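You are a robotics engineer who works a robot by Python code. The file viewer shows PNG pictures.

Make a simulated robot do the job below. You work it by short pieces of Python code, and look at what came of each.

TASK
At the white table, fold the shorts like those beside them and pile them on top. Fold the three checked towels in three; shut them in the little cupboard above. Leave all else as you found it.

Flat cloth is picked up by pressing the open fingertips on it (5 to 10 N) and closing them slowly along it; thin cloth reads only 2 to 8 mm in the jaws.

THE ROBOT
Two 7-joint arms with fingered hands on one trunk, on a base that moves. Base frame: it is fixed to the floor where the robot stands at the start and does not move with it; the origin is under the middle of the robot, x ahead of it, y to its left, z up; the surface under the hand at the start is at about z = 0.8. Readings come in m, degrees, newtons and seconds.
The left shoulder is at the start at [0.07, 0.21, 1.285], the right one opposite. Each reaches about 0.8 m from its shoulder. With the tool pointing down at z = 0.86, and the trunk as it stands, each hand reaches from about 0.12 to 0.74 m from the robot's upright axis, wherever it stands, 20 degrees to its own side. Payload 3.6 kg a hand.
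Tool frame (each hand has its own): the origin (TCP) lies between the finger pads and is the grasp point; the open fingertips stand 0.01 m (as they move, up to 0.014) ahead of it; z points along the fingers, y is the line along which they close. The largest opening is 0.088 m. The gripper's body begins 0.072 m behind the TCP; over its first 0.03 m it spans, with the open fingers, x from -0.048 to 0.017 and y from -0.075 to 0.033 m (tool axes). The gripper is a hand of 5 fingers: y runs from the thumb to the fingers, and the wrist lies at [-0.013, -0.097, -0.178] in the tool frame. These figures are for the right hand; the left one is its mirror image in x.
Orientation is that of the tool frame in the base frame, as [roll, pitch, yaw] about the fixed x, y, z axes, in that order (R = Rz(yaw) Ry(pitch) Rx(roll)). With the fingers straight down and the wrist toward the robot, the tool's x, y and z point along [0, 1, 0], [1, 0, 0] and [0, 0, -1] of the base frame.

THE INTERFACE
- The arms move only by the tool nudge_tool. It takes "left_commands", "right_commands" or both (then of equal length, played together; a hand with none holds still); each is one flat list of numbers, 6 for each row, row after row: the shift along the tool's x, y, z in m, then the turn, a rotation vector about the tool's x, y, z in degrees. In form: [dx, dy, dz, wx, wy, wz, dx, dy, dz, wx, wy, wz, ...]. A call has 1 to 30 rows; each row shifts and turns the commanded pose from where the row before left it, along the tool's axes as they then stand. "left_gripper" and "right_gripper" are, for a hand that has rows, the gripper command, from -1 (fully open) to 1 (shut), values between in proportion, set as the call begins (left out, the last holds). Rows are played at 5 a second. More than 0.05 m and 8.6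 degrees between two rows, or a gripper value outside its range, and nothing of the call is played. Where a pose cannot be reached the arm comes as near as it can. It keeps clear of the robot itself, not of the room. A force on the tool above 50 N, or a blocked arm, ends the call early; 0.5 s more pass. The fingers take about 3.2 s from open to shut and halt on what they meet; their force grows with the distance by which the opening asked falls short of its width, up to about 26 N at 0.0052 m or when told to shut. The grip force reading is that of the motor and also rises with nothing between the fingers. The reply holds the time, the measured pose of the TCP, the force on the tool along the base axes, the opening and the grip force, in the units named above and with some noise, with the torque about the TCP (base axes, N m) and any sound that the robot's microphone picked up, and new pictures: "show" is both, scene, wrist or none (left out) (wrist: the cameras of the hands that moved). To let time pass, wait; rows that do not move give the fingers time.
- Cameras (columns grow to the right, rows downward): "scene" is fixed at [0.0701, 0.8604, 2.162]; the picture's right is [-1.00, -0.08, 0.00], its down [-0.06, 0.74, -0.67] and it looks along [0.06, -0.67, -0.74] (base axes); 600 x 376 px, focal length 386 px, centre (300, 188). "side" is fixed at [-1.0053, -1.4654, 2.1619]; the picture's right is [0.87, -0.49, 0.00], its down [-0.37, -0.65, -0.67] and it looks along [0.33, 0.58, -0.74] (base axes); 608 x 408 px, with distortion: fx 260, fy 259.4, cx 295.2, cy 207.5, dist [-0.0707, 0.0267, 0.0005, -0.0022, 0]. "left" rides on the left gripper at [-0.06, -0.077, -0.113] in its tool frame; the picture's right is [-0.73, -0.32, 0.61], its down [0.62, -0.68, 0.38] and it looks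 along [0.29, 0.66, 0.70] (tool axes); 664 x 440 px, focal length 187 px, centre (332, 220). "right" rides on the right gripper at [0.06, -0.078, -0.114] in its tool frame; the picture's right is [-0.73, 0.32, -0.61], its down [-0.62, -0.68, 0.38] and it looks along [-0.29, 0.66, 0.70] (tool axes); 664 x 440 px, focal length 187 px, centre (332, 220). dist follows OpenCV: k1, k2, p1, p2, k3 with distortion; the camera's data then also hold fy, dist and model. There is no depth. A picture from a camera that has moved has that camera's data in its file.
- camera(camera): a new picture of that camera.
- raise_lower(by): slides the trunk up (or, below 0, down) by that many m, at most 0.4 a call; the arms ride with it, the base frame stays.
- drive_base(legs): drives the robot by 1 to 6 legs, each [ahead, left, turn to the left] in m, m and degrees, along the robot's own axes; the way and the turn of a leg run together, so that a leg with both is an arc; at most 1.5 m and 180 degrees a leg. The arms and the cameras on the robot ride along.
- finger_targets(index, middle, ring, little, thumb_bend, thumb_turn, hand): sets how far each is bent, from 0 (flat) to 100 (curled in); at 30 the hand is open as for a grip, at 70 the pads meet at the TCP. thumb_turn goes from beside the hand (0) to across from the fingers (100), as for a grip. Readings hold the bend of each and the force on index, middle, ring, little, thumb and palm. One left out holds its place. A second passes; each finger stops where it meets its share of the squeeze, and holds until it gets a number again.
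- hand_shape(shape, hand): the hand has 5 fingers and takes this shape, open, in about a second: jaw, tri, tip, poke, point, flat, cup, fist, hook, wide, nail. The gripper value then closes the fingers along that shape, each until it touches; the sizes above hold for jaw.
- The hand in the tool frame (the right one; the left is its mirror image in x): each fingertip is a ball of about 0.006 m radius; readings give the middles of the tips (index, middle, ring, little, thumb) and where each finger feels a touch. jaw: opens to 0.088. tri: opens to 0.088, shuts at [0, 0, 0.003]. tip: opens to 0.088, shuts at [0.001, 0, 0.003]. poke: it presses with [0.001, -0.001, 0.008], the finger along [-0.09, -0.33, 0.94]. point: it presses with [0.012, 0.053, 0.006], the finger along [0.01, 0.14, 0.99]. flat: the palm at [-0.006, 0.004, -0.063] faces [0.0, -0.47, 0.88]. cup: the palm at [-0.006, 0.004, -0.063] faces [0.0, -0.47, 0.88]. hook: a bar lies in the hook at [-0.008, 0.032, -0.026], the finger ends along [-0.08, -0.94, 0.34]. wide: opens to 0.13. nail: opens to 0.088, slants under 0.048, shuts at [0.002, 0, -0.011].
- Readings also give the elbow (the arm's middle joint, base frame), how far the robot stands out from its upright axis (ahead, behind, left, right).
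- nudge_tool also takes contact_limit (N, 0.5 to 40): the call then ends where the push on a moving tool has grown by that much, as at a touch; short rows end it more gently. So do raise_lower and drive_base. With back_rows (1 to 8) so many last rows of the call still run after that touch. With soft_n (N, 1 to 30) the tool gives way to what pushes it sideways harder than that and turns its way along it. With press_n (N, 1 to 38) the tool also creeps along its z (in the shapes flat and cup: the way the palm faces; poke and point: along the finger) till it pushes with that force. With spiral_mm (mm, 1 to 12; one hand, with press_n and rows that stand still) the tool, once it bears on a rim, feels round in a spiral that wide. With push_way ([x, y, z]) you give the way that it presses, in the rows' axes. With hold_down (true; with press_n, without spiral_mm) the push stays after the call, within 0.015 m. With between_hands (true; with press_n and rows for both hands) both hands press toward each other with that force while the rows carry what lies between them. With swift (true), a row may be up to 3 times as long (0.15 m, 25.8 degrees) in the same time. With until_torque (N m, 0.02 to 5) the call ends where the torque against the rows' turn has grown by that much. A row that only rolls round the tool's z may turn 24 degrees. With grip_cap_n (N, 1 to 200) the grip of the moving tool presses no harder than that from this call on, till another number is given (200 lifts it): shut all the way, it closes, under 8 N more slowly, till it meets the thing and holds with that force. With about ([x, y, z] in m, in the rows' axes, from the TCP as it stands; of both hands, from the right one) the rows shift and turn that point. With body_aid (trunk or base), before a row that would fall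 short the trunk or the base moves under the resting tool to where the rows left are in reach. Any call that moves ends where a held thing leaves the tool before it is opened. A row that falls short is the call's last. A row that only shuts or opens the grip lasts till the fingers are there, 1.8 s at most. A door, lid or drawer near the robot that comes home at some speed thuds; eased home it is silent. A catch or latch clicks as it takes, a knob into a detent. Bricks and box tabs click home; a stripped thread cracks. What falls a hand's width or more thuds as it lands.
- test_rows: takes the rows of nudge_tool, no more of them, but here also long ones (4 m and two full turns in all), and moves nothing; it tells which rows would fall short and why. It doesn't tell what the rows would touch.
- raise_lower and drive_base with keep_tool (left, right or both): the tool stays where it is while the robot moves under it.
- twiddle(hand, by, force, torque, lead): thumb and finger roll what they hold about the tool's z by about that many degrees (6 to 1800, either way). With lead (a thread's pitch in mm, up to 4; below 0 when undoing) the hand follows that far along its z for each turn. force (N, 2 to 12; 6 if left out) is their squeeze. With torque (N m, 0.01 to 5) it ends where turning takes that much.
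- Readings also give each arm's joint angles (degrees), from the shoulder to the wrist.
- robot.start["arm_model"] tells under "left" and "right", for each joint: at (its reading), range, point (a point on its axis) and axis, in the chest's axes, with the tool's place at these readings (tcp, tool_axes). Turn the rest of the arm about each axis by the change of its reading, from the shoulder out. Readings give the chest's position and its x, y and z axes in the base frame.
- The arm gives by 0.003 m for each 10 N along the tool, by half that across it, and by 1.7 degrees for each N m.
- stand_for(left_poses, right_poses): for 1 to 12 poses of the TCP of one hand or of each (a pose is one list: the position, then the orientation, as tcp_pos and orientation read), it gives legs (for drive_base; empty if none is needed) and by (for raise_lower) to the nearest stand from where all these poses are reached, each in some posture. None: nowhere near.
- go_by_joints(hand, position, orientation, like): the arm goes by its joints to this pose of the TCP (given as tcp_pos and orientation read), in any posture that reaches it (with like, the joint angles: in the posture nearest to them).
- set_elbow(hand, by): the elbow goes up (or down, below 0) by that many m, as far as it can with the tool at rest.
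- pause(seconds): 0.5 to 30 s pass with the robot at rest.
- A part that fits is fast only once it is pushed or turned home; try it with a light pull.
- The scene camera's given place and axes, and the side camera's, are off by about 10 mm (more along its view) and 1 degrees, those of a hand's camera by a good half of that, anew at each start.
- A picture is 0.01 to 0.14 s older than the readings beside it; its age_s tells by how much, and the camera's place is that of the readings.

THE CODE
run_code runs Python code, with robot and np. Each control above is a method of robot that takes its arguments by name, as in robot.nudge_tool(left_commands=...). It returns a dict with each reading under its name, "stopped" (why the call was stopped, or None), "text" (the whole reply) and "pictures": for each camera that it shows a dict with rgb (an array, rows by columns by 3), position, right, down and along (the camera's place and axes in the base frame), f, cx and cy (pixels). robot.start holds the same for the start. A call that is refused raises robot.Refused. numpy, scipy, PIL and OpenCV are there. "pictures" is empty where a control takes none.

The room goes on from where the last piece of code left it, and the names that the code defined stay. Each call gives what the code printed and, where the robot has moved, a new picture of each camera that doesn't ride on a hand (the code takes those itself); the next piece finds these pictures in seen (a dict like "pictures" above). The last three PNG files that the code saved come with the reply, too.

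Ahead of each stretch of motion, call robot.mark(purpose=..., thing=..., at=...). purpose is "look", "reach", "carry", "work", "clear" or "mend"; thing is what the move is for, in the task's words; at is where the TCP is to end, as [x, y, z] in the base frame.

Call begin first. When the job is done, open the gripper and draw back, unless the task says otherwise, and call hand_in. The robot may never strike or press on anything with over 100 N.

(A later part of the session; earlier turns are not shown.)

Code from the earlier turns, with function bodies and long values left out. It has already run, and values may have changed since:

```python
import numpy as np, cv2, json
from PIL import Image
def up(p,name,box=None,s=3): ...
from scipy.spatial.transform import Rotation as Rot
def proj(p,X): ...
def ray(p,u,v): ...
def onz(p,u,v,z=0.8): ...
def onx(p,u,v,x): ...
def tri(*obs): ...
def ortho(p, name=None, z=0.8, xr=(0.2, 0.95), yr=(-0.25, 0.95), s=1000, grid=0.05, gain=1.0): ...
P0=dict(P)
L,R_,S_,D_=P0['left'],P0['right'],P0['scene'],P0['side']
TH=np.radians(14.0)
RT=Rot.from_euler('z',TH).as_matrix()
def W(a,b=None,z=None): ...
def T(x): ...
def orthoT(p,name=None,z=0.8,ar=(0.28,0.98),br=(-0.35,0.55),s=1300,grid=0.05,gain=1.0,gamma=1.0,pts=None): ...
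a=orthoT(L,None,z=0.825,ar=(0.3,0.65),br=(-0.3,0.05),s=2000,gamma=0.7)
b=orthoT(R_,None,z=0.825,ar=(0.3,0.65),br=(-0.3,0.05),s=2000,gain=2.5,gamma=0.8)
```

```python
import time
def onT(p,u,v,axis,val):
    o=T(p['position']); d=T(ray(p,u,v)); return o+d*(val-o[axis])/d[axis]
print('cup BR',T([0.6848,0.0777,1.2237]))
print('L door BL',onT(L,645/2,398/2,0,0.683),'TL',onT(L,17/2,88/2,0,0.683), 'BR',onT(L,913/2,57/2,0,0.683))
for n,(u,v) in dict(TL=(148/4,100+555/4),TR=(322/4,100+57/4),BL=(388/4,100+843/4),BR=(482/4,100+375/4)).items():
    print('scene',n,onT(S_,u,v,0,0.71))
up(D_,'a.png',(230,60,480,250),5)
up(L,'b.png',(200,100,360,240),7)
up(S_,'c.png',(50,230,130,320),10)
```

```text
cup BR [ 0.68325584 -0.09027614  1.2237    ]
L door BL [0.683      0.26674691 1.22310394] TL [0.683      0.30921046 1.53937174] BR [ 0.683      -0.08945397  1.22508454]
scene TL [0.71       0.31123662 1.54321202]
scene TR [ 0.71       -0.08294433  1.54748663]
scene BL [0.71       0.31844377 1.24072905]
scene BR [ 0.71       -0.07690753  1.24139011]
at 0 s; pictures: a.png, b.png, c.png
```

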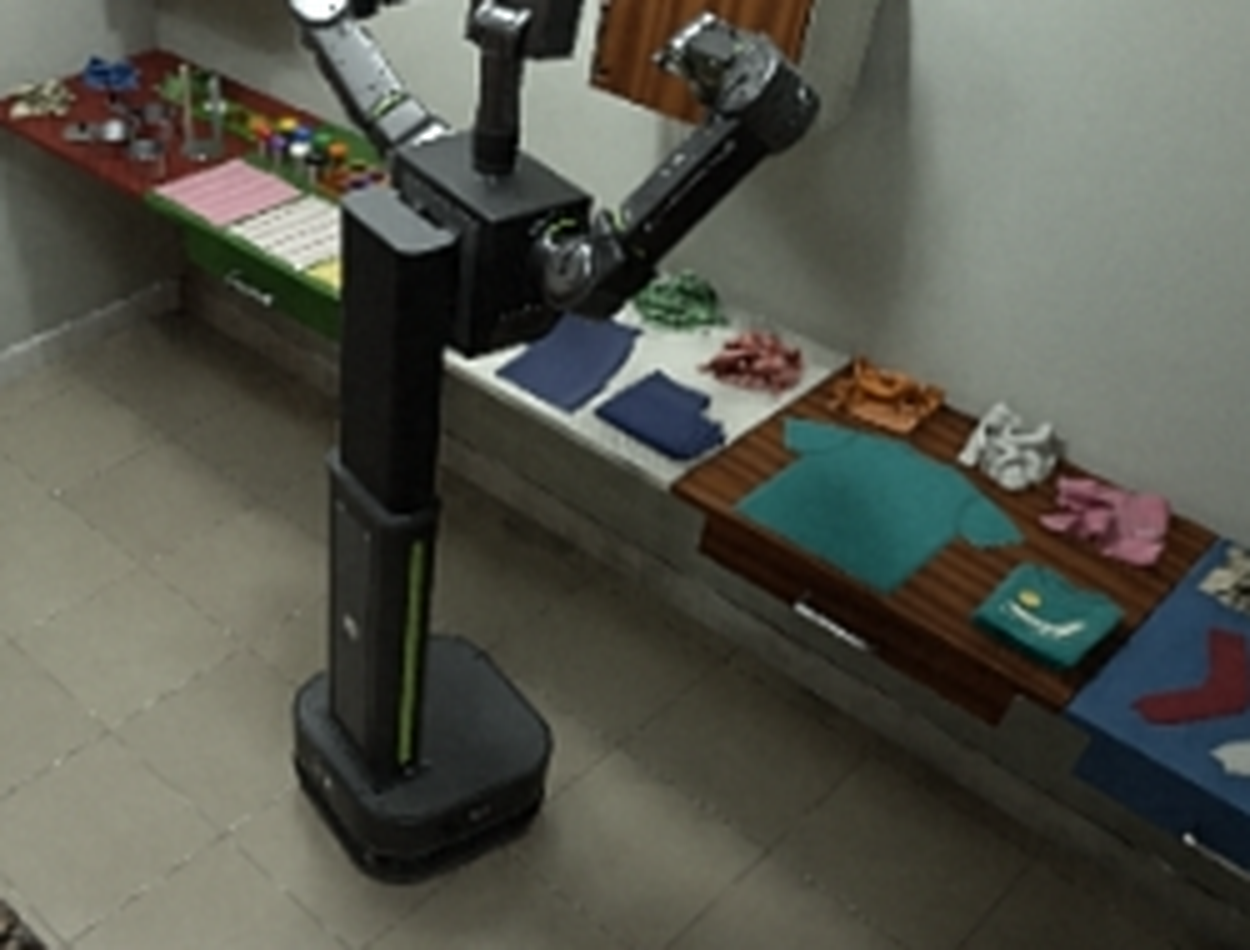

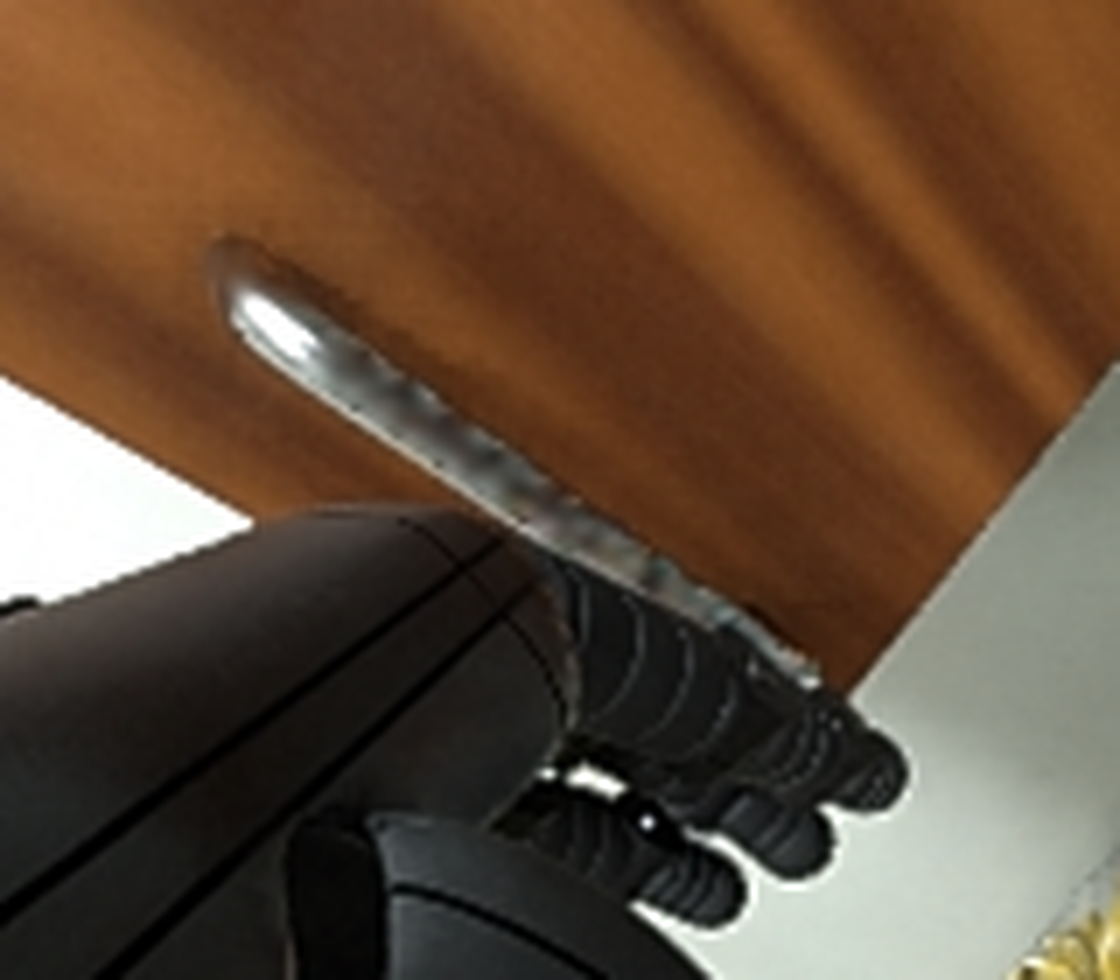

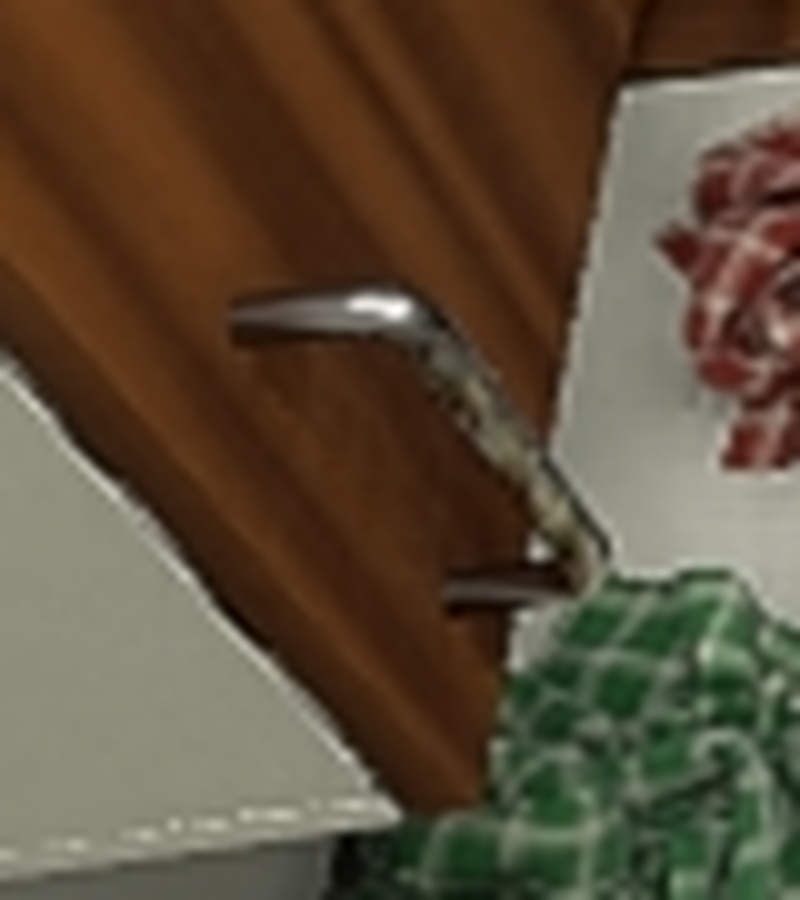

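```python
from scipy.spatial.transform import Slerp
from scipy.interpolate import PchipInterpolator, CubicSpline
np.set_printoptions(precision=4,suppress=True,linewidth=160)
ST=dict(robot.start)
AM=robot.start['arm_model']
R0=np.array([[0,1,0],[1,0,0],[0,0,-1.]]).T
def ori(yaw=0,pitch=0,roll=0):
    return Rot.from_euler('z',yaw,degrees=True).as_matrix()@Rot.from_euler('y',-pitch,degrees=True).as_matrix()@Rot.from_euler('x',roll,degrees=True).as_matrix()@R0
def unori(Rm):
    e=Rot.from_matrix(Rm@R0.T).as_euler('ZYX',degrees=True); return np.array([e[0],-e[1],e[2]])
def pose(h,st=None):
    st=st or ST
    return T(st[h+'_tcp_pos']), RT.T@Rot.from_euler('xyz',st[h+'_orientation'],degrees=True).as_matrix()
def wpose(p,Rm):
    return list(map(float,W(p)))+list(map(float,Rot.from_matrix(RT@Rm).as_euler('xyz',degrees=True)))
def upd(r):
    for k,v in r.items():
        if k not in('pictures',): ST[k]=v
    return r
def basepose():
    x,y,hd=ST['robot x, y, heading']; q=T([x,y,0]); return np.array([q[0],q[1],hd-14.0])
def rep(hs=('left','right')):
    print('t',ST['clock'],'stopped',ST.get('stopped'),'base',basepose(),'chestz',ST['chest position'][2])
    for h in hs:
        p,Rm=pose(h)
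        print(' ',h,p,'ypr',unori(Rm).round(1),'F',T(ST[h+'_force']).round(1),'open',ST[h+'_opening'],'gf',ST[h+'_gripper_force'],'ff',ST[h+'_finger forces'],'elb',T(ST[h+'_elbow']).round(3),'q',ST[h+'_joint angles'])
def mkrows(start,seq):
    p,Rm=start; out=[]
    for q,Q in seq:
        d=Rm.T@(np.asarray(q)-p); w=Rot.from_matrix(Rm.T@Q).as_rotvec(degrees=True)
        out+=[float(x) for x in list(d)+list(w)]; p,Rm=np.asarray(q),Q
    return out
def curve(start,wps,n=200):
    ps=[start[0]]+[np.asarray(w[0],float) for w in wps]; Rs=[start[1]]
    for w in wps: Rs.append(w[1] if w[1] is not None else Rs[-1])
    k=np.arange(len(ps))
    return k,np.array(ps),Rs
def plan(wl=None,wr=None,v=0.04,w=7.0,ease=True,starts=None,nmin=1):
    # way points (p,R) for each hand (same count if both); smooth path through them, sampled into rows
    H={h:x for h,x in(('left',wl),('right',wr)) if x}
    C={h:curve((starts or {}).get(h) or pose(h),x) for h,x in H.items()}
    m=len(next(iter(C.values()))[0])
    seg=np.zeros(m-1)
    for h,(k,ps,Rs) in C.items():
        assert len(k)==m
        for i in range(m-1):
            seg[i]=max(seg[i],np.linalg.norm(ps[i+1]-ps[i])/v,np.degrees(Rot.from_matrix(Rs[i].T@Rs[i+1]).magnitude())/w,1e-3)
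    t=np.r_[0,np.cumsum(seg)]
    F={h:(PchipInterpolator(t,ps),Slerp(t,Rot.from_matrix(np.array(Rs)))) for h,(k,ps,Rs) in C.items()}
    tt=np.linspace(0,t[-1],600); cost=np.zeros(599)
    for h,(f,g) in F.items():
        pp=f(tt); rr=g(tt)
        cost=np.maximum(cost,np.maximum(np.linalg.norm(np.diff(pp,axis=0),axis=1)/v,np.degrees((rr[:-1].inv()*rr[1:]).magnitude())/w))
    cum=np.r_[0,np.cumsum(cost+1e-9)]; tot=cum[-1]
    n=max(nmin,int(np.ceil(tot+(1.4 if ease and tot>1.2 else 0)-1e-6)),1)
    wt=np.ones(n)
    if ease and n>=3:
        wt[0]=0.5;wt[-1]=0.35
        if n>=5: wt[-2]=0.8
    while tot/wt.sum()>1.001:
        wt=np.insert(wt,len(wt)//2,1.0)
    ts=np.clip(np.interp(np.cumsum(wt)/wt.sum()*tot,cum,tt),0,t[-1])
    return {h:[(f(x),g(x).as_matrix()) for x in ts] for h,(f,g) in F.items()}
def test(seqs):
    kw={}
    for h,s in seqs.items():
        if len(s)>30:
            idx=np.unique(np.round(np.linspace(0,len(s)-1,30)).astype(int)); s=[s[i] for i in idx]
        kw[h+'_commands']=mkrows(pose(h),s)
    r=robot.test_rows(**kw); return r['text']
PIC={}
def play(seqs,gl=None,gr=None,show=None,quiet=False,**kw):
    n=len(next(iter(seqs.values()))); cur={h:pose(h) for h in seqs}
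    nch=int(np.ceil(n/30)); per=int(np.ceil(n/nch)); r=None
    for c in range(nch):
        a=dict(kw)
        for h,s in seqs.items():
            part=s[c*per:(c+1)*per]; a[h+'_commands']=mkrows(cur[h],part); cur[h]=part[-1]
        if c==0:
            if gl is not None: a['left_gripper']=float(gl)
            if gr is not None: a['right_gripper']=float(gr)
        if show and c==nch-1: a['show']=show
        r=upd(robot.nudge_tool(**a))
        PIC.update(r['pictures'])
        if r['stopped']: print('STOP:',r['stopped']); break
    if not quiet: rep(tuple(seqs))
    return r
def move(wl=None,wr=None,v=0.04,w=7.0,nmin=1,**kw):
    return play(plan(wl,wr,v,w,nmin=nmin),**kw)
def mark(purpose,thing,at): robot.mark(purpose=purpose,thing=thing,at=[float(x) for x in W(at)])
def cam(c):
    PIC[c]=robot.camera(camera=c)['pictures'][c]; return PIC[c]
def gval(opening): return float(np.clip(1-2*opening/0.088,-1,1))
# arm model
def fk(h,q):
    m=AM[h]; Rm=np.eye(3); t=np.zeros(3); pts=[];ax=[]
    for i in range(7):
        p=np.array(m['point'][i]); a=np.array(m['axis'][i]); a=a/np.linalg.norm(a)
        pts.append(Rm@p+t); ax.append(Rm@a)
        Ri=Rot.from_rotvec(a*np.radians(q[i]-m['at'][i])).as_matrix()
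        t=Rm@(p-Ri@p)+t; Rm=Rm@Ri
    return Rm@np.array(m['tcp'])+t, Rm@Rot.from_matrix(np.array(m['tool_axes']).T).as_matrix(), np.array(pts),np.array(ax)
for h in('left','right'):
    print(fk(h,np.zeros(7))[:3])
rep()
for b0 in (0.15,):
  print(robot.stand_for(left_poses=[wpose([0.665,0.335,0.81],ori()),wpose([0.665,0.109,0.82],ori(0,0,40))],right_poses=[wpose([0.375,0.425,0.81],ori()),wpose([0.375,0.02,0.82],ori(0,0,40))])['text'])
```

```text
(array([ 0.0396,  0.197 , -0.798 ]), array([[ 0.    ,  0.7997, -0.6004],
       [ 1.    ,  0.0006,  0.0009],
       [ 0.0011, -0.6004, -0.7997]]), array([[ 0.0678,  0.1409,  0.0004],
       [ 0.0678,  0.2088,  0.0005],
       [ 0.0679,  0.2089, -0.0915],
       [ 0.0974,  0.2091, -0.3063],
       [ 0.0685,  0.2092, -0.3995],
       [ 0.0689,  0.2094, -0.5976],
       [ 0.0689,  0.2096, -0.6526]]))
(array([ 0.0398, -0.1981, -0.7983]), array([[ 0.0002,  0.7998, -0.6002],
       [ 1.    ,  0.0006,  0.001 ],
       [ 0.0011, -0.6002, -0.7998]]), array([[ 0.0678, -0.1438,  0.0001],
       [ 0.0678, -0.2118,  0.    ],
       [ 0.0681, -0.2117, -0.092 ],
       [ 0.0976, -0.2113, -0.3067],
       [ 0.0687, -0.2112, -0.3998],
       [ 0.0691, -0.211 , -0.5979],
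       [ 0.0692, -0.2109, -0.6529]]))
t 0.0 stopped None base [ -0.      0.002 -14.2  ] chestz 1.2852
  left [0.4943 0.2825 1.3292] ypr [-14.    0.1  -0.1] F [0. 0. 0.] open 0.0878 gf 0.0 ff [0.0, 0.0, 0.1, 0.0, 0.1, 0.0] elb [0.156 0.458 1.428] q [23.1, 117.5, 1.5, 112.3, 110.9, -68.0, 22.0]
  right [ 0.4231 -0.1424  1.3154] ypr [-14.   -0.1  -0.1] F [0. 0. 0.] open 0.0878 gf 0.2 ff [0.0, 0.0, 0.0, 0.0, 0.0, 0.1] elb [ 0.142 -0.359  1.531] q [150.4, 24.5, -116.2, 112.4, 104.8, -67.9, 80.1]
legs: [[0.15, 0.225, 0.0], [0.0, 0.0, -60.0]]
by: -0.1
at 0 s; pictures: scene, side
```

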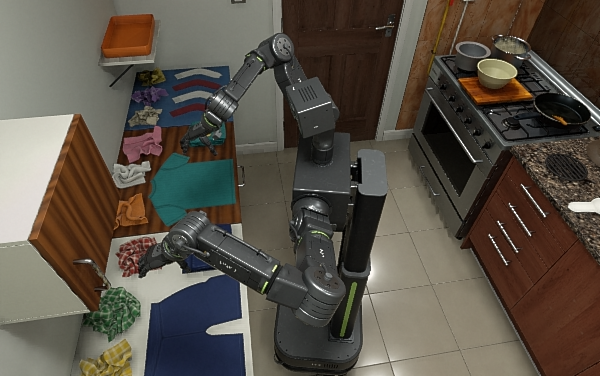

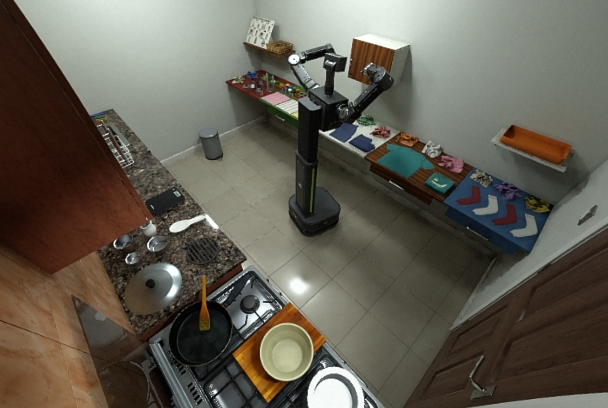

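```python
def rv(a,th):
    K=np.array([[0,-a[2],a[1]],[a[2],0,-a[0]],[-a[1],a[0],0]]); return np.eye(3)+np.sin(th)*K+(1-np.cos(th))*K@K
_M={h:(np.array(AM[h]['point']),np.array(AM[h]['axis'])/np.linalg.norm(AM[h]['axis'],axis=1)[:,None],np.array(AM[h]['at']),np.array(AM[h]['tcp']),Rot.from_matrix(np.array(AM[h]['tool_axes']).T).as_matrix(),np.array(AM[h]['range'])) for h in('left','right')}
def fk(h,q):
    Pp,A,at,tcp,TR,_=_M[h]; Rm=np.eye(3); t=np.zeros(3); pts=np.zeros((7,3));ax=np.zeros((7,3))
    for i in range(7):
        pts[i]=Rm@Pp[i]+t; ax[i]=Rm@A[i]
        Ri=rv(A[i],np.radians(q[i]-at[i])); t=Rm@(Pp[i]-Ri@Pp[i])+t; Rm=Rm@Ri
    return Rm@tcp+t,Rm@TR,pts,ax
def ik(h,q,p,Rm,it=25,ns=0.3):
    rg=_M[h][5]; q=np.array(q,float); mid=rg.mean(1); hw=(rg[:,1]-rg[:,0])/2
    for k in range(it):
        x,X,pts,ax=fk(h,q)
        e=np.r_[p-x,0.25*cv2.Rodrigues(Rm@X.T)[0].ravel()]
        J=np.vstack([np.cross(ax,x-pts).T,0.25*ax.T])
        act=np.ones(7)
        for _ in range(2):
            Ja=J*act; Ji=Ja.T@np.linalg.inv(Ja@Ja.T+1e-4*np.eye(6))
            u=(q-mid)/hw
            dq=Ji@e+((np.eye(7)-Ji@Ja)@(-ns*u**5*act) if k<it-5 else 0)
            bad=((q<=rg[:,0]+1.01)&(dq<0))|((q>=rg[:,1]-1.01)&(dq>0))
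            if not bad.any():break
            act=act*(~bad)
        dq=np.degrees(dq); dq*=min(1,12/max(1e-9,np.abs(dq).max()))
        q=np.clip(q+dq,rg[:,0]+1,rg[:,1]-1)
    x,X,pts,ax=fk(h,q)
    return q,np.linalg.norm(p-x)+0.25*np.linalg.norm(cv2.Rodrigues(Rm@X.T)[0]),pts
def chest(stand):
    a,b,hd,z=stand; return np.array([a+0.003,b,z]),Rot.from_euler('z',hd,degrees=True).as_matrix()
def spheres(h,pts,p,Rm):
    s=-1 if h=='left' else 1
    out=[]
    for i,j,r in((1,3,0.06),(3,5,0.055)):
        for t in np.linspace(0,1,6): out.append(np.r_[pts[i]*(1-t)+pts[j]*t,r])
    out.append(np.r_[pts[6],0.045])
    for c,r in(((-0.014,-0.04,-0.1),0.04),((-0.014,0,-0.06),0.036),((-0.012,0.02,-0.025),0.03),((0.06,-0.078,-0.114),0.02),((0,-0.02,-0.02),0.015)):
        out.append(np.r_[p+Rm@(np.array(c)*[s,1,1]),r])
    return np.array(out)
def boxd(S,lo,hi):
    d=np.maximum(np.maximum(np.array(lo)-S[:,:3],S[:,:3]-np.array(hi)),0); return (np.linalg.norm(d,axis=1)-S[:,3]).min()
def sim(seqs,stand=None,q0=None,verbose=True,every=1,extra=None):
    if stand is None: stand=list(basepose())+[ST['chest position'][2]]
    c,C=chest(stand); q=dict(q0 or {h:ST[h+'_joint angles'] for h in('left','right')})
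    n=len(next(iter(seqs.values()))); res=[]
    for i in list(range(0,n-1,every))+[n-1]:
        Sp={};er=0;mg=999
        for h in('left','right'):
            if h in seqs:
                p,Rm=seqs[h][i]; q[h],e,pts=ik(h,q[h],C.T@(p-c),C.T@Rm,it=14); er=max(er,e)
                rg=_M[h][5]; mg=min(mg,np.minimum(q[h]-rg[:,0],rg[:,1]-q[h]).min())
            else:
                p,Rm,pts,_=fk(h,q[h]); p=C@p+c;Rm=C@Rm
            Sp[h]=spheres(h,pts@C.T+c,p,Rm)
        A,B=Sp['left'],Sp['right']
        dd=(np.linalg.norm(A[:,None,:3]-B[None,:,:3],axis=2)-A[:,None,3]-B[None,:,3]).min()
        al=np.vstack([A,B]); 
        dc=boxd(al,[0.683,-0.09,1.224],[0.93,0.31,1.545])
        far=np.vstack([A[6:],B[6:]]); fc=np.c_[(far[:,:3]-c)@C,far[:,3]]
        db=boxd(fc,[-0.2,-0.13,-0.25],[0.14,0.13,0.08])
        dt=boxd(np.vstack([A[:14],B[:14]]),[0.33,-2,0.6],[0.93,2,0.8])
        res.append([er,mg,dd,dc,db,dt]+([extra(al)] if extra else []))
    res=np.array(res)
    if verbose: print(' err %.3f margin %.0f arms %.3f cup %.3f body %.3f table %.3f'%(res[:,0].max(),*res[:,1:6].min(0)),('extra %.3f'%res[:,6].min() if extra else ''),'| qL',np.round(q['left']),'qR',np.round(q['right']))
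    return res,q
def startsat(stand,q=None):
    c,C=chest(stand); o={}
    for h in('left','right'):
        p,Rm,_,_=fk(h,(q or {}).get(h,ST[h+'_joint angles'])); o[h]=(C@p+c,C@Rm)
    return o
def foldarc(p0,p1,R0_,R1_,hgt,n=8):
    p0=np.array(p0,float);p1=np.array(p1,float); sl=Slerp([0,1],Rot.from_matrix(np.array([R0_,R1_]))); o=[]
    for t in np.linspace(0,1,n+1)[1:]:
        s=(1-np.cos(np.pi*t))/2
        o.append((p0+(p1-p0)*s+np.array([0,0,hgt*np.sin(np.pi*t)]),sl(t).as_matrix()))
    return o
for stand in ([0.0,0.22,0,1.285],[0.0,0.25,0,1.2],[0.0,0.30,-14,1.2],[0.03,0.35,-14,1.2],[0.03,0.4,-30,1.2]):
  for yl,yr in((0,0),(-15,25)):
    st=startsat(stand)
    wl=[([0.6,0.38,1.05],ori(yl)),([0.665,0.335,0.85],ori(yl)),([0.665,0.335,0.81],ori(yl))]+foldarc([0.665,0.335,0.81],[0.665,0.109,0.82],ori(yl),ori(yl/2,0,35),0.09)
    wr=[([0.4,0.2,1.0],ori(yr)),([0.375,0.425,0.85],ori(yr)),([0.375,0.425,0.81],ori(yr))]+foldarc([0.375,0.425,0.81],[0.375,0.02,0.82],ori(yr),ori(yr/2,0,35),0.16)
    print(stand,yl,yr); sim(plan(wl,wr,starts=st),stand)
```

```text
[0.0, 0.22, 0, 1.285] 0 0
 err 0.504 margin 1 arms 0.103 cup 0.125 body 0.080 table 0.054  | qL [-65. 146.  40. 117.  32. -43.  98.] qR [  7.  64. -58. 108.   2. -13.  96.]
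[0.0, 0.22, 0, 1.285] -15 25
 err 0.490 margin 1 arms 0.109 cup 0.123 body 0.068 table 0.054  | qL [-65. 146.  40. 116.  30. -39.  93.] qR [ 31.  66. -84. 103.  40.  -2.  59.]
[0.0, 0.25, 0, 1.2] 0 0
 err 0.481 margin 1 arms 0.107 cup 0.125 body 0.080 table 0.054  | qL [-65. 146.  50. 112.  51. -42.  80.] qR [ 21.  80. -69. 121.   5. -13. 104.]
[0.0, 0.25, 0, 1.2] -15 25
 err 0.466 margin 1 arms 0.113 cup 0.125 body 0.095 table 0.054  | qL [-65. 146.  49. 112.  48. -39.  75.] qR [ 35.  80. -80. 116.  85.  -8.  20.]
[0.0, 0.3, -14, 1.2] 0 0
 err 0.419 margin 1 arms 0.104 cup 0.117 body 0.053 table 0.054  | qL [-65. 146.  46. 106.  57. -47.  84.] qR [ 42.  68. -80. 109.  72. -16.  35.]
[0.0, 0.3, -14, 1.2] -15 25
 err 0.405 margin 1 arms 0.104 cup 0.121 body 0.069 table 0.054  | qL [-65. 146.  45. 106.  54. -44.  79.] qR [ 34.  64. -66. 102. 101. -29.  -4.]
[0.03, 0.35, -14, 1.2] 0 0
 err 0.457 margin 1 arms 0.125 cup 0.122 body 0.028 table 0.054  | qL [-65. 146.  48. 109.  57. -48.  87.] qR [ 32.  75. -70. 108. 104. -16.   1.]
[0.03, 0.35, -14, 1.2] -15 25
 err 0.444 margin 1 arms 0.122 cup 0.123 body 0.051 table 0.054  | qL [-65. 146.  48. 109.  55. -45.  81.] qR [ 24.  69. -56. 101. 114. -33. -20.]
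[0.03, 0.4, -30, 1.2] 0 0
 err 0.379 margin 1 arms 0.108 cup 0.093 body 0.011 table 0.054  | qL [-65. 146.  43. 100.  65. -53.  89.] qR [ 39.  51. -61.  89. 102. -40.  -9.]
[0.03, 0.4, -30, 1.2] -15 25
 err 0.367 margin 1 arms 0.113 cup 0.096 body 0.040 table 0.054  | qL [-65. 146.  42. 101.  62. -50.  84.] qR [ 41.  46. -58.  80. 107. -54. -24.]
at 0 s; pictures: none, as the robot has not moved
```

```python
def virt(seqs,stand):
    # poses as they would be relative to the robot at another stand
    c,C=chest(stand); c0,C0=chest(list(basepose())+[ST['chest position'][2]])
    return {h:[(C0@C.T@(p-c)+c0,C0@C.T@Rm) for p,Rm in s] for h,s in seqs.items()}
for stand in ([0.0,0.22,0,1.285],[0.0,0.30,-14,1.285],[0.03,0.35,-25,1.285]):
  for yl,yr in((0,0),(-15,25)):
    st=startsat(stand)
    wl=[([0.6,0.38,1.05],ori(yl)),([0.665,0.335,0.85],ori(yl)),([0.665,0.335,0.81],ori(yl))]+foldarc([0.665,0.335,0.81],[0.665,0.109,0.82],ori(yl),ori(yl/2,0,35),0.09)
    wr=[([0.4,0.2,1.0],ori(yr)),([0.375,0.425,0.85],ori(yr)),([0.375,0.425,0.81],ori(yr))]+foldarc([0.375,0.425,0.81],[0.375,0.02,0.82],ori(yr),ori(yr/2,0,35),0.16)
    print(stand,yl,yr); print(test(virt(plan(wl,wr,starts=st),stand)))
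def postures(h,p,Rm,stand=None,n=25,seed=0):
    if stand is None: stand=list(basepose())+[ST['chest position'][2]]
    c,C=chest(stand); rg=_M[h][5]; rng=np.random.default_rng(seed); o=[]
    for k in range(n):
        q=rg[:,0]+(rg[:,1]-rg[:,0])*rng.uniform(0.15,0.85,7)
        q,e,pts=ik(h,q,C.T@(np.array(p)-c),C.T@Rm,it=70,ns=0.5)
        if e<0.002 and all(np.abs(q-x[1]).max()>25 for x in o): o.append((np.minimum(q-rg[:,0],rg[:,1]-q).min(),q,C@pts[3]+c))
    return sorted(o,key=lambda x:-x[0])
for h,p in(('left',[0.665,0.335,0.81]),('right',[0.375,0.425,0.81])):
    for m,q,e in postures(h,p,ori(),[0.0,0.25,0,1.25]): print(h,round(m),q.round(),e)
```

```text
[0.0, 0.22, 0, 1.285] 0 0
left hand would fall short: row 10, 11, 12, 13, 14, 15, 16, 17, 18, 19, 20, 21, 22, 23, 24, 25, 26, 27, 28, 29, 30 (row 10: joint 1, 2 at its end (1 is at the shoulder); short by 0.039 m and 0.0 degrees; no clear posture reaches the last pose from here; it does with the base 0.141 m ahead and -0.141 to the left; with body_aid the robot looks for a place from which the rows are in reach)
right hand would fall short: row 16 (row 16: the arm would meet the robot's body; short by 0.016 m and 0.0 degrees; another posture of the arm reaches the last pose; with body_aid the robot looks for a place from which the rows are in reach)
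left fingertips at the last pose, as now bent (base frame): [[0.711, -0.115, 0.816], [0.713, -0.103, 0.823], [0.713, -0.093, 0.834], [0.711, -0.092, 0.854], [0.612, -0.111, 0.82]]
right fingertips at the last pose, as now bent (base frame): [[0.422, -0.194, 0.822], [0.423, -0.205, 0.813], [0.422, -0.218, 0.807], [0.42, -0.238, 0.813], [0.323, -0.199, 0.82]]
[0.0, 0.22, 0, 1.285] -15 25
left hand would fall short: row 10, 11, 12, 13, 14, 15, 16, 17, 18, 19, 20, 21, 22, 23, 24, 25, 26, 27, 28, 29, 30 (row 10: joint 1, 2 at its end (1 is at the shoulder); short by 0.028 m and 1.0 degrees; no clear posture reaches the last pose from here; it does with the base 0.071 m ahead and -0.071 to the left and the trunk moved by -0.15; with body_aid the robot looks for a place from which the rows are in reach)
left fingertips at the last pose, as now bent (base frame): [[0.711, -0.121, 0.816], [0.713, -0.109, 0.823], [0.715, -0.1, 0.834], [0.713, -0.098, 0.854], [0.613, -0.104, 0.82]]
right fingertips at the last pose, as now bent (base frame): [[0.42, -0.184, 0.822], [0.423, -0.194, 0.813], [0.426, -0.207, 0.807], [0.428, -0.227, 0.813], [0.324, -0.21, 0.82]]
[0.0, 0.3, -14, 1.285] 0 0
left hand would fall short: row 11, 12, 13, 14, 15, 16, 17, 18, 19, 20, 21, 22, 23, 24, 25, 26, 27, 28, 29, 30 (row 11: joint 1, 2 at its end (1 is at the shoulder); short by 0.021 m and 0.0 degrees; no clear posture reaches the last pose from here; it does with the base 0.141 m ahead and -0.141 to the left; with body_aid the robot looks for a place from which the rows are in reach)
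left fingertips at the last pose, as now bent (base frame): [[0.738, -0.017, 0.816], [0.736, -0.005, 0.823], [0.734, 0.005, 0.834], [0.731, 0.005, 0.854], [0.641, -0.037, 0.82]]
right fingertips at the last pose, as now bent (base frame): [[0.476, -0.164, 0.822], [0.479, -0.175, 0.813], [0.482, -0.187, 0.808], [0.485, -0.207, 0.813], [0.381, -0.192, 0.82]]
[0.0, 0.3, -14, 1.285] -15 25
left hand would fall short: row 11, 12, 13, 14, 15, 16, 17, 18, 19, 20, 21, 22, 23, 24, 25, 26, 27, 28, 29, 30 (row 11: joint 1, 2 at its end (1 is at the shoulder); short by 0.008 m and 0.0 degrees; no clear posture reaches the last pose from here; it does with the base 0.071 m ahead and -0.071 to the left and the trunk moved by -0.15; with body_aid the robot looks for a place from which the rows are in reach)
left fingertips at the last pose, as now bent (base frame): [[0.739, -0.024, 0.817], [0.738, -0.011, 0.824], [0.737, -0.002, 0.834], [0.735, -0.001, 0.855], [0.64, -0.031, 0.82]]
right fingertips at the last pose, as now bent (base frame): [[0.471, -0.155, 0.822], [0.477, -0.164, 0.813], [0.483, -0.176, 0.808], [0.49, -0.195, 0.813], [0.385, -0.203, 0.82]]
[0.03, 0.35, -25, 1.285] 0 0
left hand would fall short: row 12, 13, 14, 15, 16, 17, 18, 19, 20, 21, 22, 23, 24, 25, 26, 27, 28, 29, 30 (row 12: joint 1, 2 at its end (1 is at the shoulder); short by 0.019 m and 0.0 degrees; no clear posture reaches the last pose from here; it does with the base 0.071 m ahead and -0.071 to the left and the trunk moved by -0.15; with body_aid the robot looks for a place from which the rows are in reach)
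left fingertips at the last pose, as now bent (base frame): [[0.722, 0.066, 0.817], [0.717, 0.077, 0.824], [0.713, 0.086, 0.834], [0.711, 0.087, 0.855], [0.63, 0.028, 0.82]]
right fingertips at the last pose, as now bent (base frame): [[0.493, -0.129, 0.822], [0.498, -0.138, 0.813], [0.504, -0.15, 0.808], [0.51, -0.169, 0.813], [0.405, -0.175, 0.82]]
[0.03, 0.35, -25, 1.285] -15 25
left hand would fall short: row 12, 13, 14, 15, 16, 17, 18, 19, 20, 21, 22, 23, 24, 25, 26, 27, 28, 29, 30 (row 12: joint 1, 2 at its end (1 is at the shoulder); short by 0.004 m and 0.0 degrees; no clear posture reaches the last pose from here; it does with the base 0.1 m ahead and 0.0 to the left and the trunk moved by -0.15; with body_aid the robot looks for a place from which the rows are in reach)
left fingertips at the last pose, as now bent (base frame): [[0.724, 0.06, 0.816], [0.721, 0.072, 0.823], [0.718, 0.081, 0.834], [0.716, 0.082, 0.854], [0.628, 0.034, 0.82]]
right fingertips at the last pose, as now bent (base frame): [[0.486, -0.12, 0.822], [0.493, -0.128, 0.813], [0.501, -0.139, 0.807], [0.512, -0.156, 0.813], [0.41, -0.184, 0.82]]
left 33 [ 56.  10. -74.  46.  30. -46.  51.] [0.33   0.4867 1.0861]
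left 33 [  69.   10. -109.   46. -130.   37. -113.] [0.3549 0.4851 1.134 ]
left 28 [ 47.   5. -47.  46.  14. -50.  37.] [0.3082 0.4649 1.0541]
right 2 [  6. -21. -54.  78. -38. -77.  57.] [0.1163 0.1689 0.9747]
right 2 [  71.  -21. -126.   78. -140.   76.  -57.] [0.3282 0.1689 1.1424]
right 1 [   4.  -22.  -52.   78.  140.   76. -125.] [0.1074 0.1749 0.9763]
right 1 [  65.  -17. -119.   78.   33.  -80.  117.] [0.323  0.1528 1.1151]
at 0 s; pictures: scene, side
```

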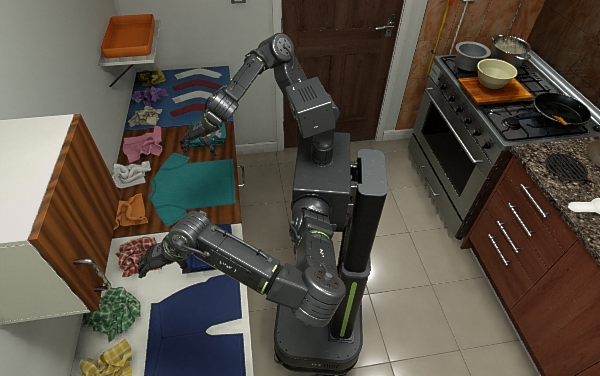

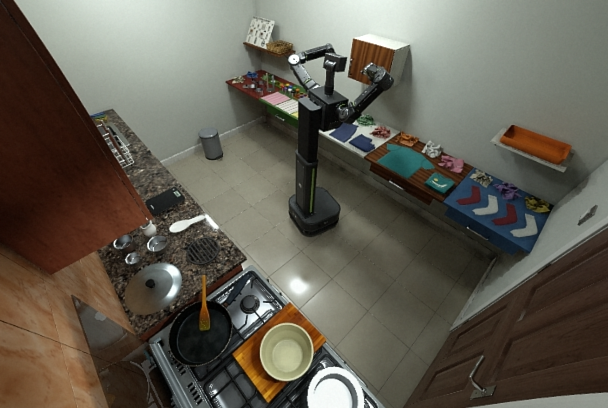

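```python
QN={'left':[35,30,-40,80,20,-30,40],'right':[35,30,-40,80,20,-30,40]}
def simfrom(wl,wr,stand,every=2,verbose=True,extra=None):
    c,C=chest(stand); q={};st={}
    for h,w_ in(('left',wl),('right',wr)):
        if w_:
            q[h],e,_=ik(h,QN[h],C.T@(np.array(w_[0][0])-c),C.T@w_[0][1],it=40); st[h]=(np.array(w_[0][0],float),w_[0][1])
        else: q[h]=ST[h+'_joint angles']
    return sim(plan(wl[1:] if wl else None,wr[1:] if wr else None,starts=st),stand,q,every=every,verbose=verbose,extra=extra)
for stand in ([0.08,0.25,0,1.2],[0.08,0.30,-14,1.2],[0.08,0.33,-14,1.25],[0.1,0.36,-25,1.2],[0.1,0.36,-25,1.25],[0.12,0.42,-35,1.22]):
  for yl,yr in((0,0),(-10,15)):
    wl=[([0.665,0.335,0.85],ori(yl)),([0.665,0.335,0.81],ori(yl))]+foldarc([0.665,0.335,0.81],[0.665,0.109,0.82],ori(yl),ori(yl,0,40),0.09)
    wr=[([0.38,0.43,0.85],ori(yr,0,-15)),([0.38,0.43,0.81],ori(yr,0,-15))]+foldarc([0.38,0.43,0.81],[0.38,0.02,0.83],ori(yr,0,-15),ori(0,0,40),0.16)
    print(stand,yl,yr,end=''); simfrom(wl,wr,stand)
print()
for stand in ([0.0,0.1,0,1.25],[0.0,0.0,0,1.25],[-0.05,0.0,0,1.25],[0.0,0.2,-14,1.25],[0.08,0.33,-14,1.25],[0.1,0.36,-25,1.25]):
  for yy in (0,12):
    wl=[([0.49,0.195,0.85],ori(-yy)),([0.49,0.195,0.81],ori(-yy)),([0.5,0.17,1.05],ori(-yy)),([0.57,-0.055,1.04],ori(-yy,10)),([0.385,-0.055,0.85],ori(-yy,35))]
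    wr=[([0.49,0.05,0.85],ori(yy)),([0.49,0.05,0.81],ori(yy)),([0.5,0.025,1.05],ori(yy)),([0.57,-0.2,1.04],ori(yy,10)),([0.385,-0.2,0.85],ori(yy,35))]
    print(stand,yy,end=''); simfrom(wl,wr,stand)
```

```text
[0.08, 0.25, 0, 1.2] 0 0 err 0.125 margin 1 arms 0.063 cup 0.130 body -0.055 table 0.058  | qL [ 58. -22. -84.  37.   7. -80.  55.] qR [-42.  27.  18. 129.  69. -51.   4.]
[0.08, 0.25, 0, 1.2] -10 15 err 0.127 margin 1 arms 0.058 cup 0.136 body -0.055 table 0.058  | qL [ 63. -22. -99.  39.  19. -79.  55.] qR [-43.  28.  18. 129.  70. -49.   5.]
[0.08, 0.3, -14, 1.2] 0 0 err 0.125 margin 1 arms 0.069 cup 0.113 body -0.055 table 0.058  | qL [ 65. -22. -96.  26.  26. -80.  62.] qR [-20.  56. -10. 119.  81. -36.   9.]
[0.08, 0.3, -14, 1.2] -10 15 err 0.097 margin 1 arms 0.065 cup 0.118 body -0.055 table 0.058  | qL [ 62. -22. -90.  26.  16. -80.  54.] qR [  2.  75. -43. 119.  88. -15.  14.]
[0.08, 0.33, -14, 1.25] 0 0 err 0.107 margin 1 arms 0.053 cup 0.119 body -0.055 table 0.058  | qL [ 58. -22. -85.  25.  11. -80.  62.] qR [-15.  58. -19. 106.  97. -31.  -9.]
[0.08, 0.33, -14, 1.25] -10 15 err 0.083 margin 1 arms 0.082 cup 0.124 body -0.055 table 0.058  | qL [ 57. -22. -85.  25.   7. -75.  57.] qR [-18.  54. -13. 106.  93. -35.  -9.]
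[0.1, 0.36, -25, 1.2] 0 0 err 0.111 margin 1 arms 0.066 cup 0.087 body -0.055 table 0.058  | qL [ 65. -22. -90.  18.  25. -80.  63.] qR [  7.  62. -35. 107.  99. -38.  -5.]
[0.1, 0.36, -25, 1.2] -10 15 err 0.118 margin 1 arms 0.080 cup 0.089 body -0.055 table 0.058  | qL [ 64. -22. -90.  18.  21. -80.  57.] qR [  6.  61. -33. 107.  98. -39.  -5.]
[0.1, 0.36, -25, 1.25] 0 0 err 0.076 margin 1 arms 0.094 cup 0.085 body -0.055 table 0.058  | qL [ 60. -22. -90.  15.  21. -80.  65.] qR [  3.  53. -31.  99.  97. -41. -14.]
[0.1, 0.36, -25, 1.25] -10 15 err 0.073 margin 1 arms 0.089 cup 0.089 body -0.055 table 0.058  | qL [  64.  -18. -115.   20.   43.  -79.   65.] qR [  1.  51. -28.  99.  95. -43. -13.]
[0.12, 0.42, -35, 1.22] 0 0 err 0.115 margin 1 arms 0.100 cup 0.067 body -0.055 table 0.058  | qL [  69.  -22. -146.   10.   88.  -80.   68.] qR [ 21.  50. -40.  90. 103. -53. -19.]
[0.12, 0.42, -35, 1.22] -10 15 err 0.124 margin 1 arms 0.089 cup 0.068 body -0.055 table 0.058  | qL [  64.  -22. -119.    3.   53.  -77.   59.] qR [ 21.  50. -40.  90. 103. -53. -19.]

[0.0, 0.1, 0, 1.25] 0 err 0.108 margin 1 arms -0.015 cup 0.142 body 0.078 table 0.074  | qL [  80.  -22. -140.   88.   23.  -80.  143.] qR [  6.  73. -70. 119. -59. -58. 124.]
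[0.0, 0.1, 0, 1.25] 12 err 0.074 margin 1 arms 0.020 cup 0.140 body 0.069 table 0.073  | qL [  80.  -22. -143.   91.   14.  -80.  142.] qR [  5.  77. -69. 116. -72. -46. 134.]
[0.0, 0.0, 0, 1.25] 0 err 0.109 margin 1 arms -0.015 cup 0.142 body -0.034 table 0.074  | qL [  95.  -22. -146.  105.   35.  -80.  155.] qR [-36.   5.  -3. 123. -15. -16.  19.]
[0.0, 0.0, 0, 1.25] 12 err 0.095 margin 1 arms 0.020 cup 0.140 body 0.080 table 0.073  | qL [  85.   -7. -146.  107.    4.  -80.  145.] qR [  6.  64. -68. 122. -59. -51. 109.]
[-0.05, 0.0, 0, 1.25] 0 err 0.082 margin 1 arms -0.015 cup 0.142 body 0.095 table 0.074  | qL [  88.  -15. -146.   97.   25.  -80.  149.] qR [  8.  54. -63. 118. -48. -58. 100.]
[-0.05, 0.0, 0, 1.25] 12 err 0.000 margin 7 arms 0.020 cup 0.140 body 0.016 table 0.073  | qL [ 10.  14. -66. 102. -51. -57.  74.] qR [ 10.  60. -64. 116. -53. -44. 105.]
[0.0, 0.2, -14, 1.25] 0 err 0.101 margin 1 arms -0.015 cup 0.142 body -0.036 table 0.074  | qL [  8. -22. -60.  65. -76. -76.  88.] qR [-13.  56. -24. 105. -58. -14. 107.]
[0.0, 0.2, -14, 1.25] 12 err 0.077 margin 1 arms 0.020 cup 0.140 body 0.108 table 0.073  | qL [  77.  -22. -140.   78.   22.  -80.  139.] qR [-11.  57. -22. 100.   9.   6.  38.]
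[0.08, 0.33, -14, 1.25] 0 err 0.130 margin 1 arms -0.015 cup 0.142 body -0.055 table 0.074  | qL [ 17. -22. -82.  63. -57. -80.  96.] qR [-33.  67.  -7.  92.  42.  22.  18.]
[0.08, 0.33, -14, 1.25] 12 err 0.112 margin 1 arms 0.020 cup 0.140 body -0.055 table 0.073  | qL [ 25. -22. -90.  62. -47. -80.  96.] qR [-17.  31.  28.  83. 108. -54. -85.]
[0.1, 0.36, -25, 1.25] 0 err 0.136 margin 1 arms -0.015 cup 0.142 body -0.055 table 0.074  | qL [ 17. -22. -72.  61. -61. -80.  97.] qR [ -8.  34.  13.  83. 105. -40. -79.]
[0.1, 0.36, -25, 1.25] 12 err 0.117 margin 1 arms 0.020 cup 0.140 body -0.055 table 0.073  | qL [ 23. -22. -79.  59. -53. -80.  96.] qR [ -1.  36.  11.  73. 110. -55. -88.]
at 0 s; pictures: none, as the robot has not moved
```

```python
Z={h:fk(h,np.zeros(7)) for h in('left','right')}
for h in Z: print(h,Z[h][3].round(2).tolist())
SW=np.radians(np.arange(-180,180,6.0))
def aik(h,p,Rm):
    # chest frame; returns q[nsw,7] (main branches), elbow pts, wrist ; None if out of reach
    tcp0,TR0,pts0,ax0=Z[h]; S=pts0[1]; E0=pts0[3]-S; W0=pts0[5]-S; sg=np.sign(ax0[np.arange(7),np.abs(ax0).argmax(1)]); axn=np.abs(ax0).argmax(1)
    R7=Rm@TR0.T; Wp=p-R7@(tcp0-pts0[5]); d=Wp-S; Ld=np.linalg.norm(d)
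    q4s=np.linspace(6,160,155); 
    if h not in aik.tab:
        ws=np.array([E0+rv(ax0[3],np.radians(x))@(W0-E0) for x in q4s]); aik.tab[h]=np.linalg.norm(ws,axis=1)
    tb=aik.tab[h]; k0=tb.argmax()
    if Ld>tb[k0] or Ld<tb[-1]: return None
    q4=np.interp(-Ld,-tb[k0:],q4s[k0:]); R4=rv(ax0[3],np.radians(q4)); w=E0+R4@(W0-E0)
    n=d/Ld; w=w/np.linalg.norm(w)
    e=E0-(E0@w)*w; e/=np.linalg.norm(e); F0=np.stack([w,e,np.cross(w,e)],1)
    dn=np.array([0,0,-1.])-n*(-n[2]); dn/=np.linalg.norm(dn); ot=np.cross(n,dn)*(1 if h=='left' else -1)
    ee=np.cos(SW)[:,None]*dn+np.sin(SW)[:,None]*ot
    F1=np.stack([np.tile(n,(len(SW),1)),ee,np.cross(n,ee)],2); R3=F1@F0.T
    q=np.zeros((len(SW),7)); q[:,:3]=Rot.from_matrix(R3).as_euler('YXZ',degrees=True)*sg[:3]; q[:,3]=q4
    Rw=np.transpose(R3@R4,(0,2,1))@R7
    el=Rot.from_matrix(Rw).as_euler('Z'+'XYZ'[axn[5]]+'Z',degrees=True)
    wr=lambda a:(a+180)%360-180
    qa=q.copy(); qa[:,4:]=el*sg[4:]; qb=qa.copy(); qb[:,4]=wr(qa[:,4]+180); qb[:,5]*=-1; qb[:,6]=wr(qa[:,6]+180)
    return np.stack([qb,qa]) if sg[5]>0 else np.stack([qa,qb]),S+R3@E0,Wp
aik.tab={}
def feas(h,p,Rm,stand,both=False):
    c,C=chest(stand); o=aik(h,C.T@(np.array(p,float)-c),C.T@Rm)
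    if o is None: return np.full(len(SW),-99.),None
    q,E,Wp=o; rg=_M[h][5]
    m=np.minimum(q-rg[:,0],rg[:,1]-q); m[...,3]=np.minimum(m[...,3],(q[...,3]-12)); m=m.min(-1)
    # body clearance of elbow and forearm
    pts=E[:,None,:]+(Wp-E)[:,None,:]*np.linspace(0,1,5)[None,:,None]
    dd=np.linalg.norm(np.maximum(np.maximum(np.array([-0.27,-0.13,-0.26])-pts,pts-np.array([0.14,0.13,0.08])),0),axis=2).min(1)-0.055
    m=np.minimum(m,dd*1000)
    return (m.max(0) if both else m[0]),q
def best(h,poses,stand,both=False):
    acc=None
    for p,Rm in poses:
        m,_=feas(h,p,Rm,stand,both)
        acc=m if acc is None else np.minimum(m,np.max([np.roll(acc,k) for k in range(-3,4)],0))
    return acc.max()
m,q=feas('left',[0.5,0.3,0.81],ori(),[0,0.2,0,1.25]); k=m.argmax(); print(m.round(),np.degrees(SW[k]),q[0,k],fk('left',q[0,k])[0])
m,q=feas('right',[0.5,0.1,0.81],ori(),[0,0.2,0,1.25]); k=m.argmax(); print(m.round(),np.degrees(SW[k]),q[0,k],fk('right',q[0,k])[0])
```

```text
left [[0.0, -1.0, -0.0], [1.0, -0.0, 0.0], [-0.0, -0.0, 1.0], [-0.0, -1.0, -0.0], [-0.0, -0.0, 1.0], [-0.0, -1.0, -0.0], [-0.0, -0.0, 1.0]]
right [[0.0, -1.0, -0.0], [-1.0, 0.0, -0.0], [0.0, 0.0, -1.0], [0.0, -1.0, -0.0], [0.0, 0.0, -1.0], [-0.0, -1.0, -0.0], [0.0, 0.0, -1.0]]
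[-30. -32. -28. -24. -19. -15. -19. -23. -27. -30. -33. -35. -37. -38. -37. -36. -35. -34. -45. -55. -55. -55. -55. -55. -44. -35. -27. -21. -11.   4.  13.
  12.  12.  11.  11.  11.  11.  11.  12.  12.  13.  14.  15.  16.  18.  19.  21.  22.  24.  19.  14.   9.   4.  -1.  -6. -10. -14. -18. -22. -26.] 108.0 [  75.0779   29.3726 -121.5429   98.5601   22.7561  -57.0362  106.0911] [ 0.4976  0.1008 -0.4397]
[-30. -32. -28. -24. -19. -15. -19. -23. -27. -30. -33. -36. -37. -38. -38. -37. -35. -36. -46. -55. -55. -55. -55. -55. -44. -34. -26. -20.  -9.   6.  13.
  12.  11.  11.  11.  11.  11.  11.  11.  12.  13.  14.  15.  16.  17.  19.  20.  22.  24.  19.  14.   8.   4.  -1.  -6. -10. -14. -18. -22. -26.] 108.0 [  75.376    28.8111 -121.7345   98.4579   23.1548  -57.3911  106.1216] [ 0.4981 -0.1005 -0.4386]
at 0 s; pictures: none, as the robot has not moved
```

```python
import itertools
def scan(fl,fr,As,Bs,Hs,Zs,top=8,both=False):
    o=[]
    for stand in itertools.product(As,Bs,Hs,Zs):
        ml=max(((best('left',ps,stand,both),k) for k,ps in fl.items()),key=lambda x:x[0]) if fl else (99,None)
        if ml[0]<0: continue
        mr=max(((best('right',ps,stand,both),k) for k,ps in fr.items()),key=lambda x:x[0]) if fr else (99,None)
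        o.append((round(min(ml[0],mr[0]),1),tuple(round(float(x),3) for x in stand),round(ml[0]),ml[1],round(mr[0]),mr[1]))
    o.sort(key=lambda x:-x[0])
    for x in o[:top]: print(x)
    return o
t0=time.time()
fl={(y0,y1):[([0.665,0.335,0.81],ori(y0))]+foldarc([0.665,0.335,0.81],[0.665,0.109,0.82],ori(y0),ori(y1,10,35),0.09,3) for y0,y1 in((0,0),(-15,-15))}
fr={(y0,y1):[([0.38,0.43,0.81],ori(y0,0,-10))]+foldarc([0.38,0.43,0.81],[0.38,0.02,0.83],ori(y0,0,-10),ori(y1,10,35),0.16,3) for y0,y1 in((0,0),(20,0))}
o=scan(fl,fr,[0.0,0.07,0.14],[0.1,0.2,0.3,0.4],[0,-15,-30,-45],[1.25,1.32,1.39],top=15)
print(time.time()-t0)
```

```text
(np.float64(-13.9), (0.0, 0.2, -15.0, 1.25), 8, (-15, -15), -14, (20, 0))
(np.float64(-16.0), (0.07, 0.2, -15.0, 1.25), 9, (-15, -15), -16, (20, 0))
(np.float64(-21.4), (0.07, 0.3, -30.0, 1.25), 7, (-15, -15), -21, (0, 0))
(np.float64(-24.8), (0.0, 0.3, -45.0, 1.25), 11, (-15, -15), -25, (20, 0))
(np.float64(-26.6), (0.07, 0.4, -45.0, 1.25), 8, (-15, -15), -27, (20, 0))
(np.float64(-27.6), (0.07, 0.2, -15.0, 1.32), 12, (-15, -15), -28, (20, 0))
(np.float64(-38.8), (0.07, 0.3, -45.0, 1.25), 3, (-15, -15), -39, (20, 0))
(np.float64(-45.7), (0.14, 0.3, -45.0, 1.39), 14, (-15, -15), -46, (20, 0))
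(np.float64(-46.3), (0.07, 0.3, -45.0, 1.32), 11, (-15, -15), -46, (20, 0))
(np.float64(-48.1), (0.07, 0.2, -30.0, 1.25), 5, (-15, -15), -48, (20, 0))
(np.float64(-50.8), (0.14, 0.4, -45.0, 1.25), 1, (-15, -15), -51, (0, 0))
(np.float64(-55.0), (0.0, 0.3, -45.0, 1.32), 2, (-15, -15), -55, (20, 0))
(np.float64(-55.0), (0.07, 0.2, -45.0, 1.25), 4, (-15, -15), -55, (20, 0))
(np.float64(-55.0), (0.14, 0.1, 0.0, 1.25), 4, (-15, -15), -55, (20, 0))
(np.float64(-55.0), (0.14, 0.2, -15.0, 1.25), 2, (-15, -15), -55, (0, 0))
0.702988862991333
at 0 s; pictures: none, as the robot has not moved
```

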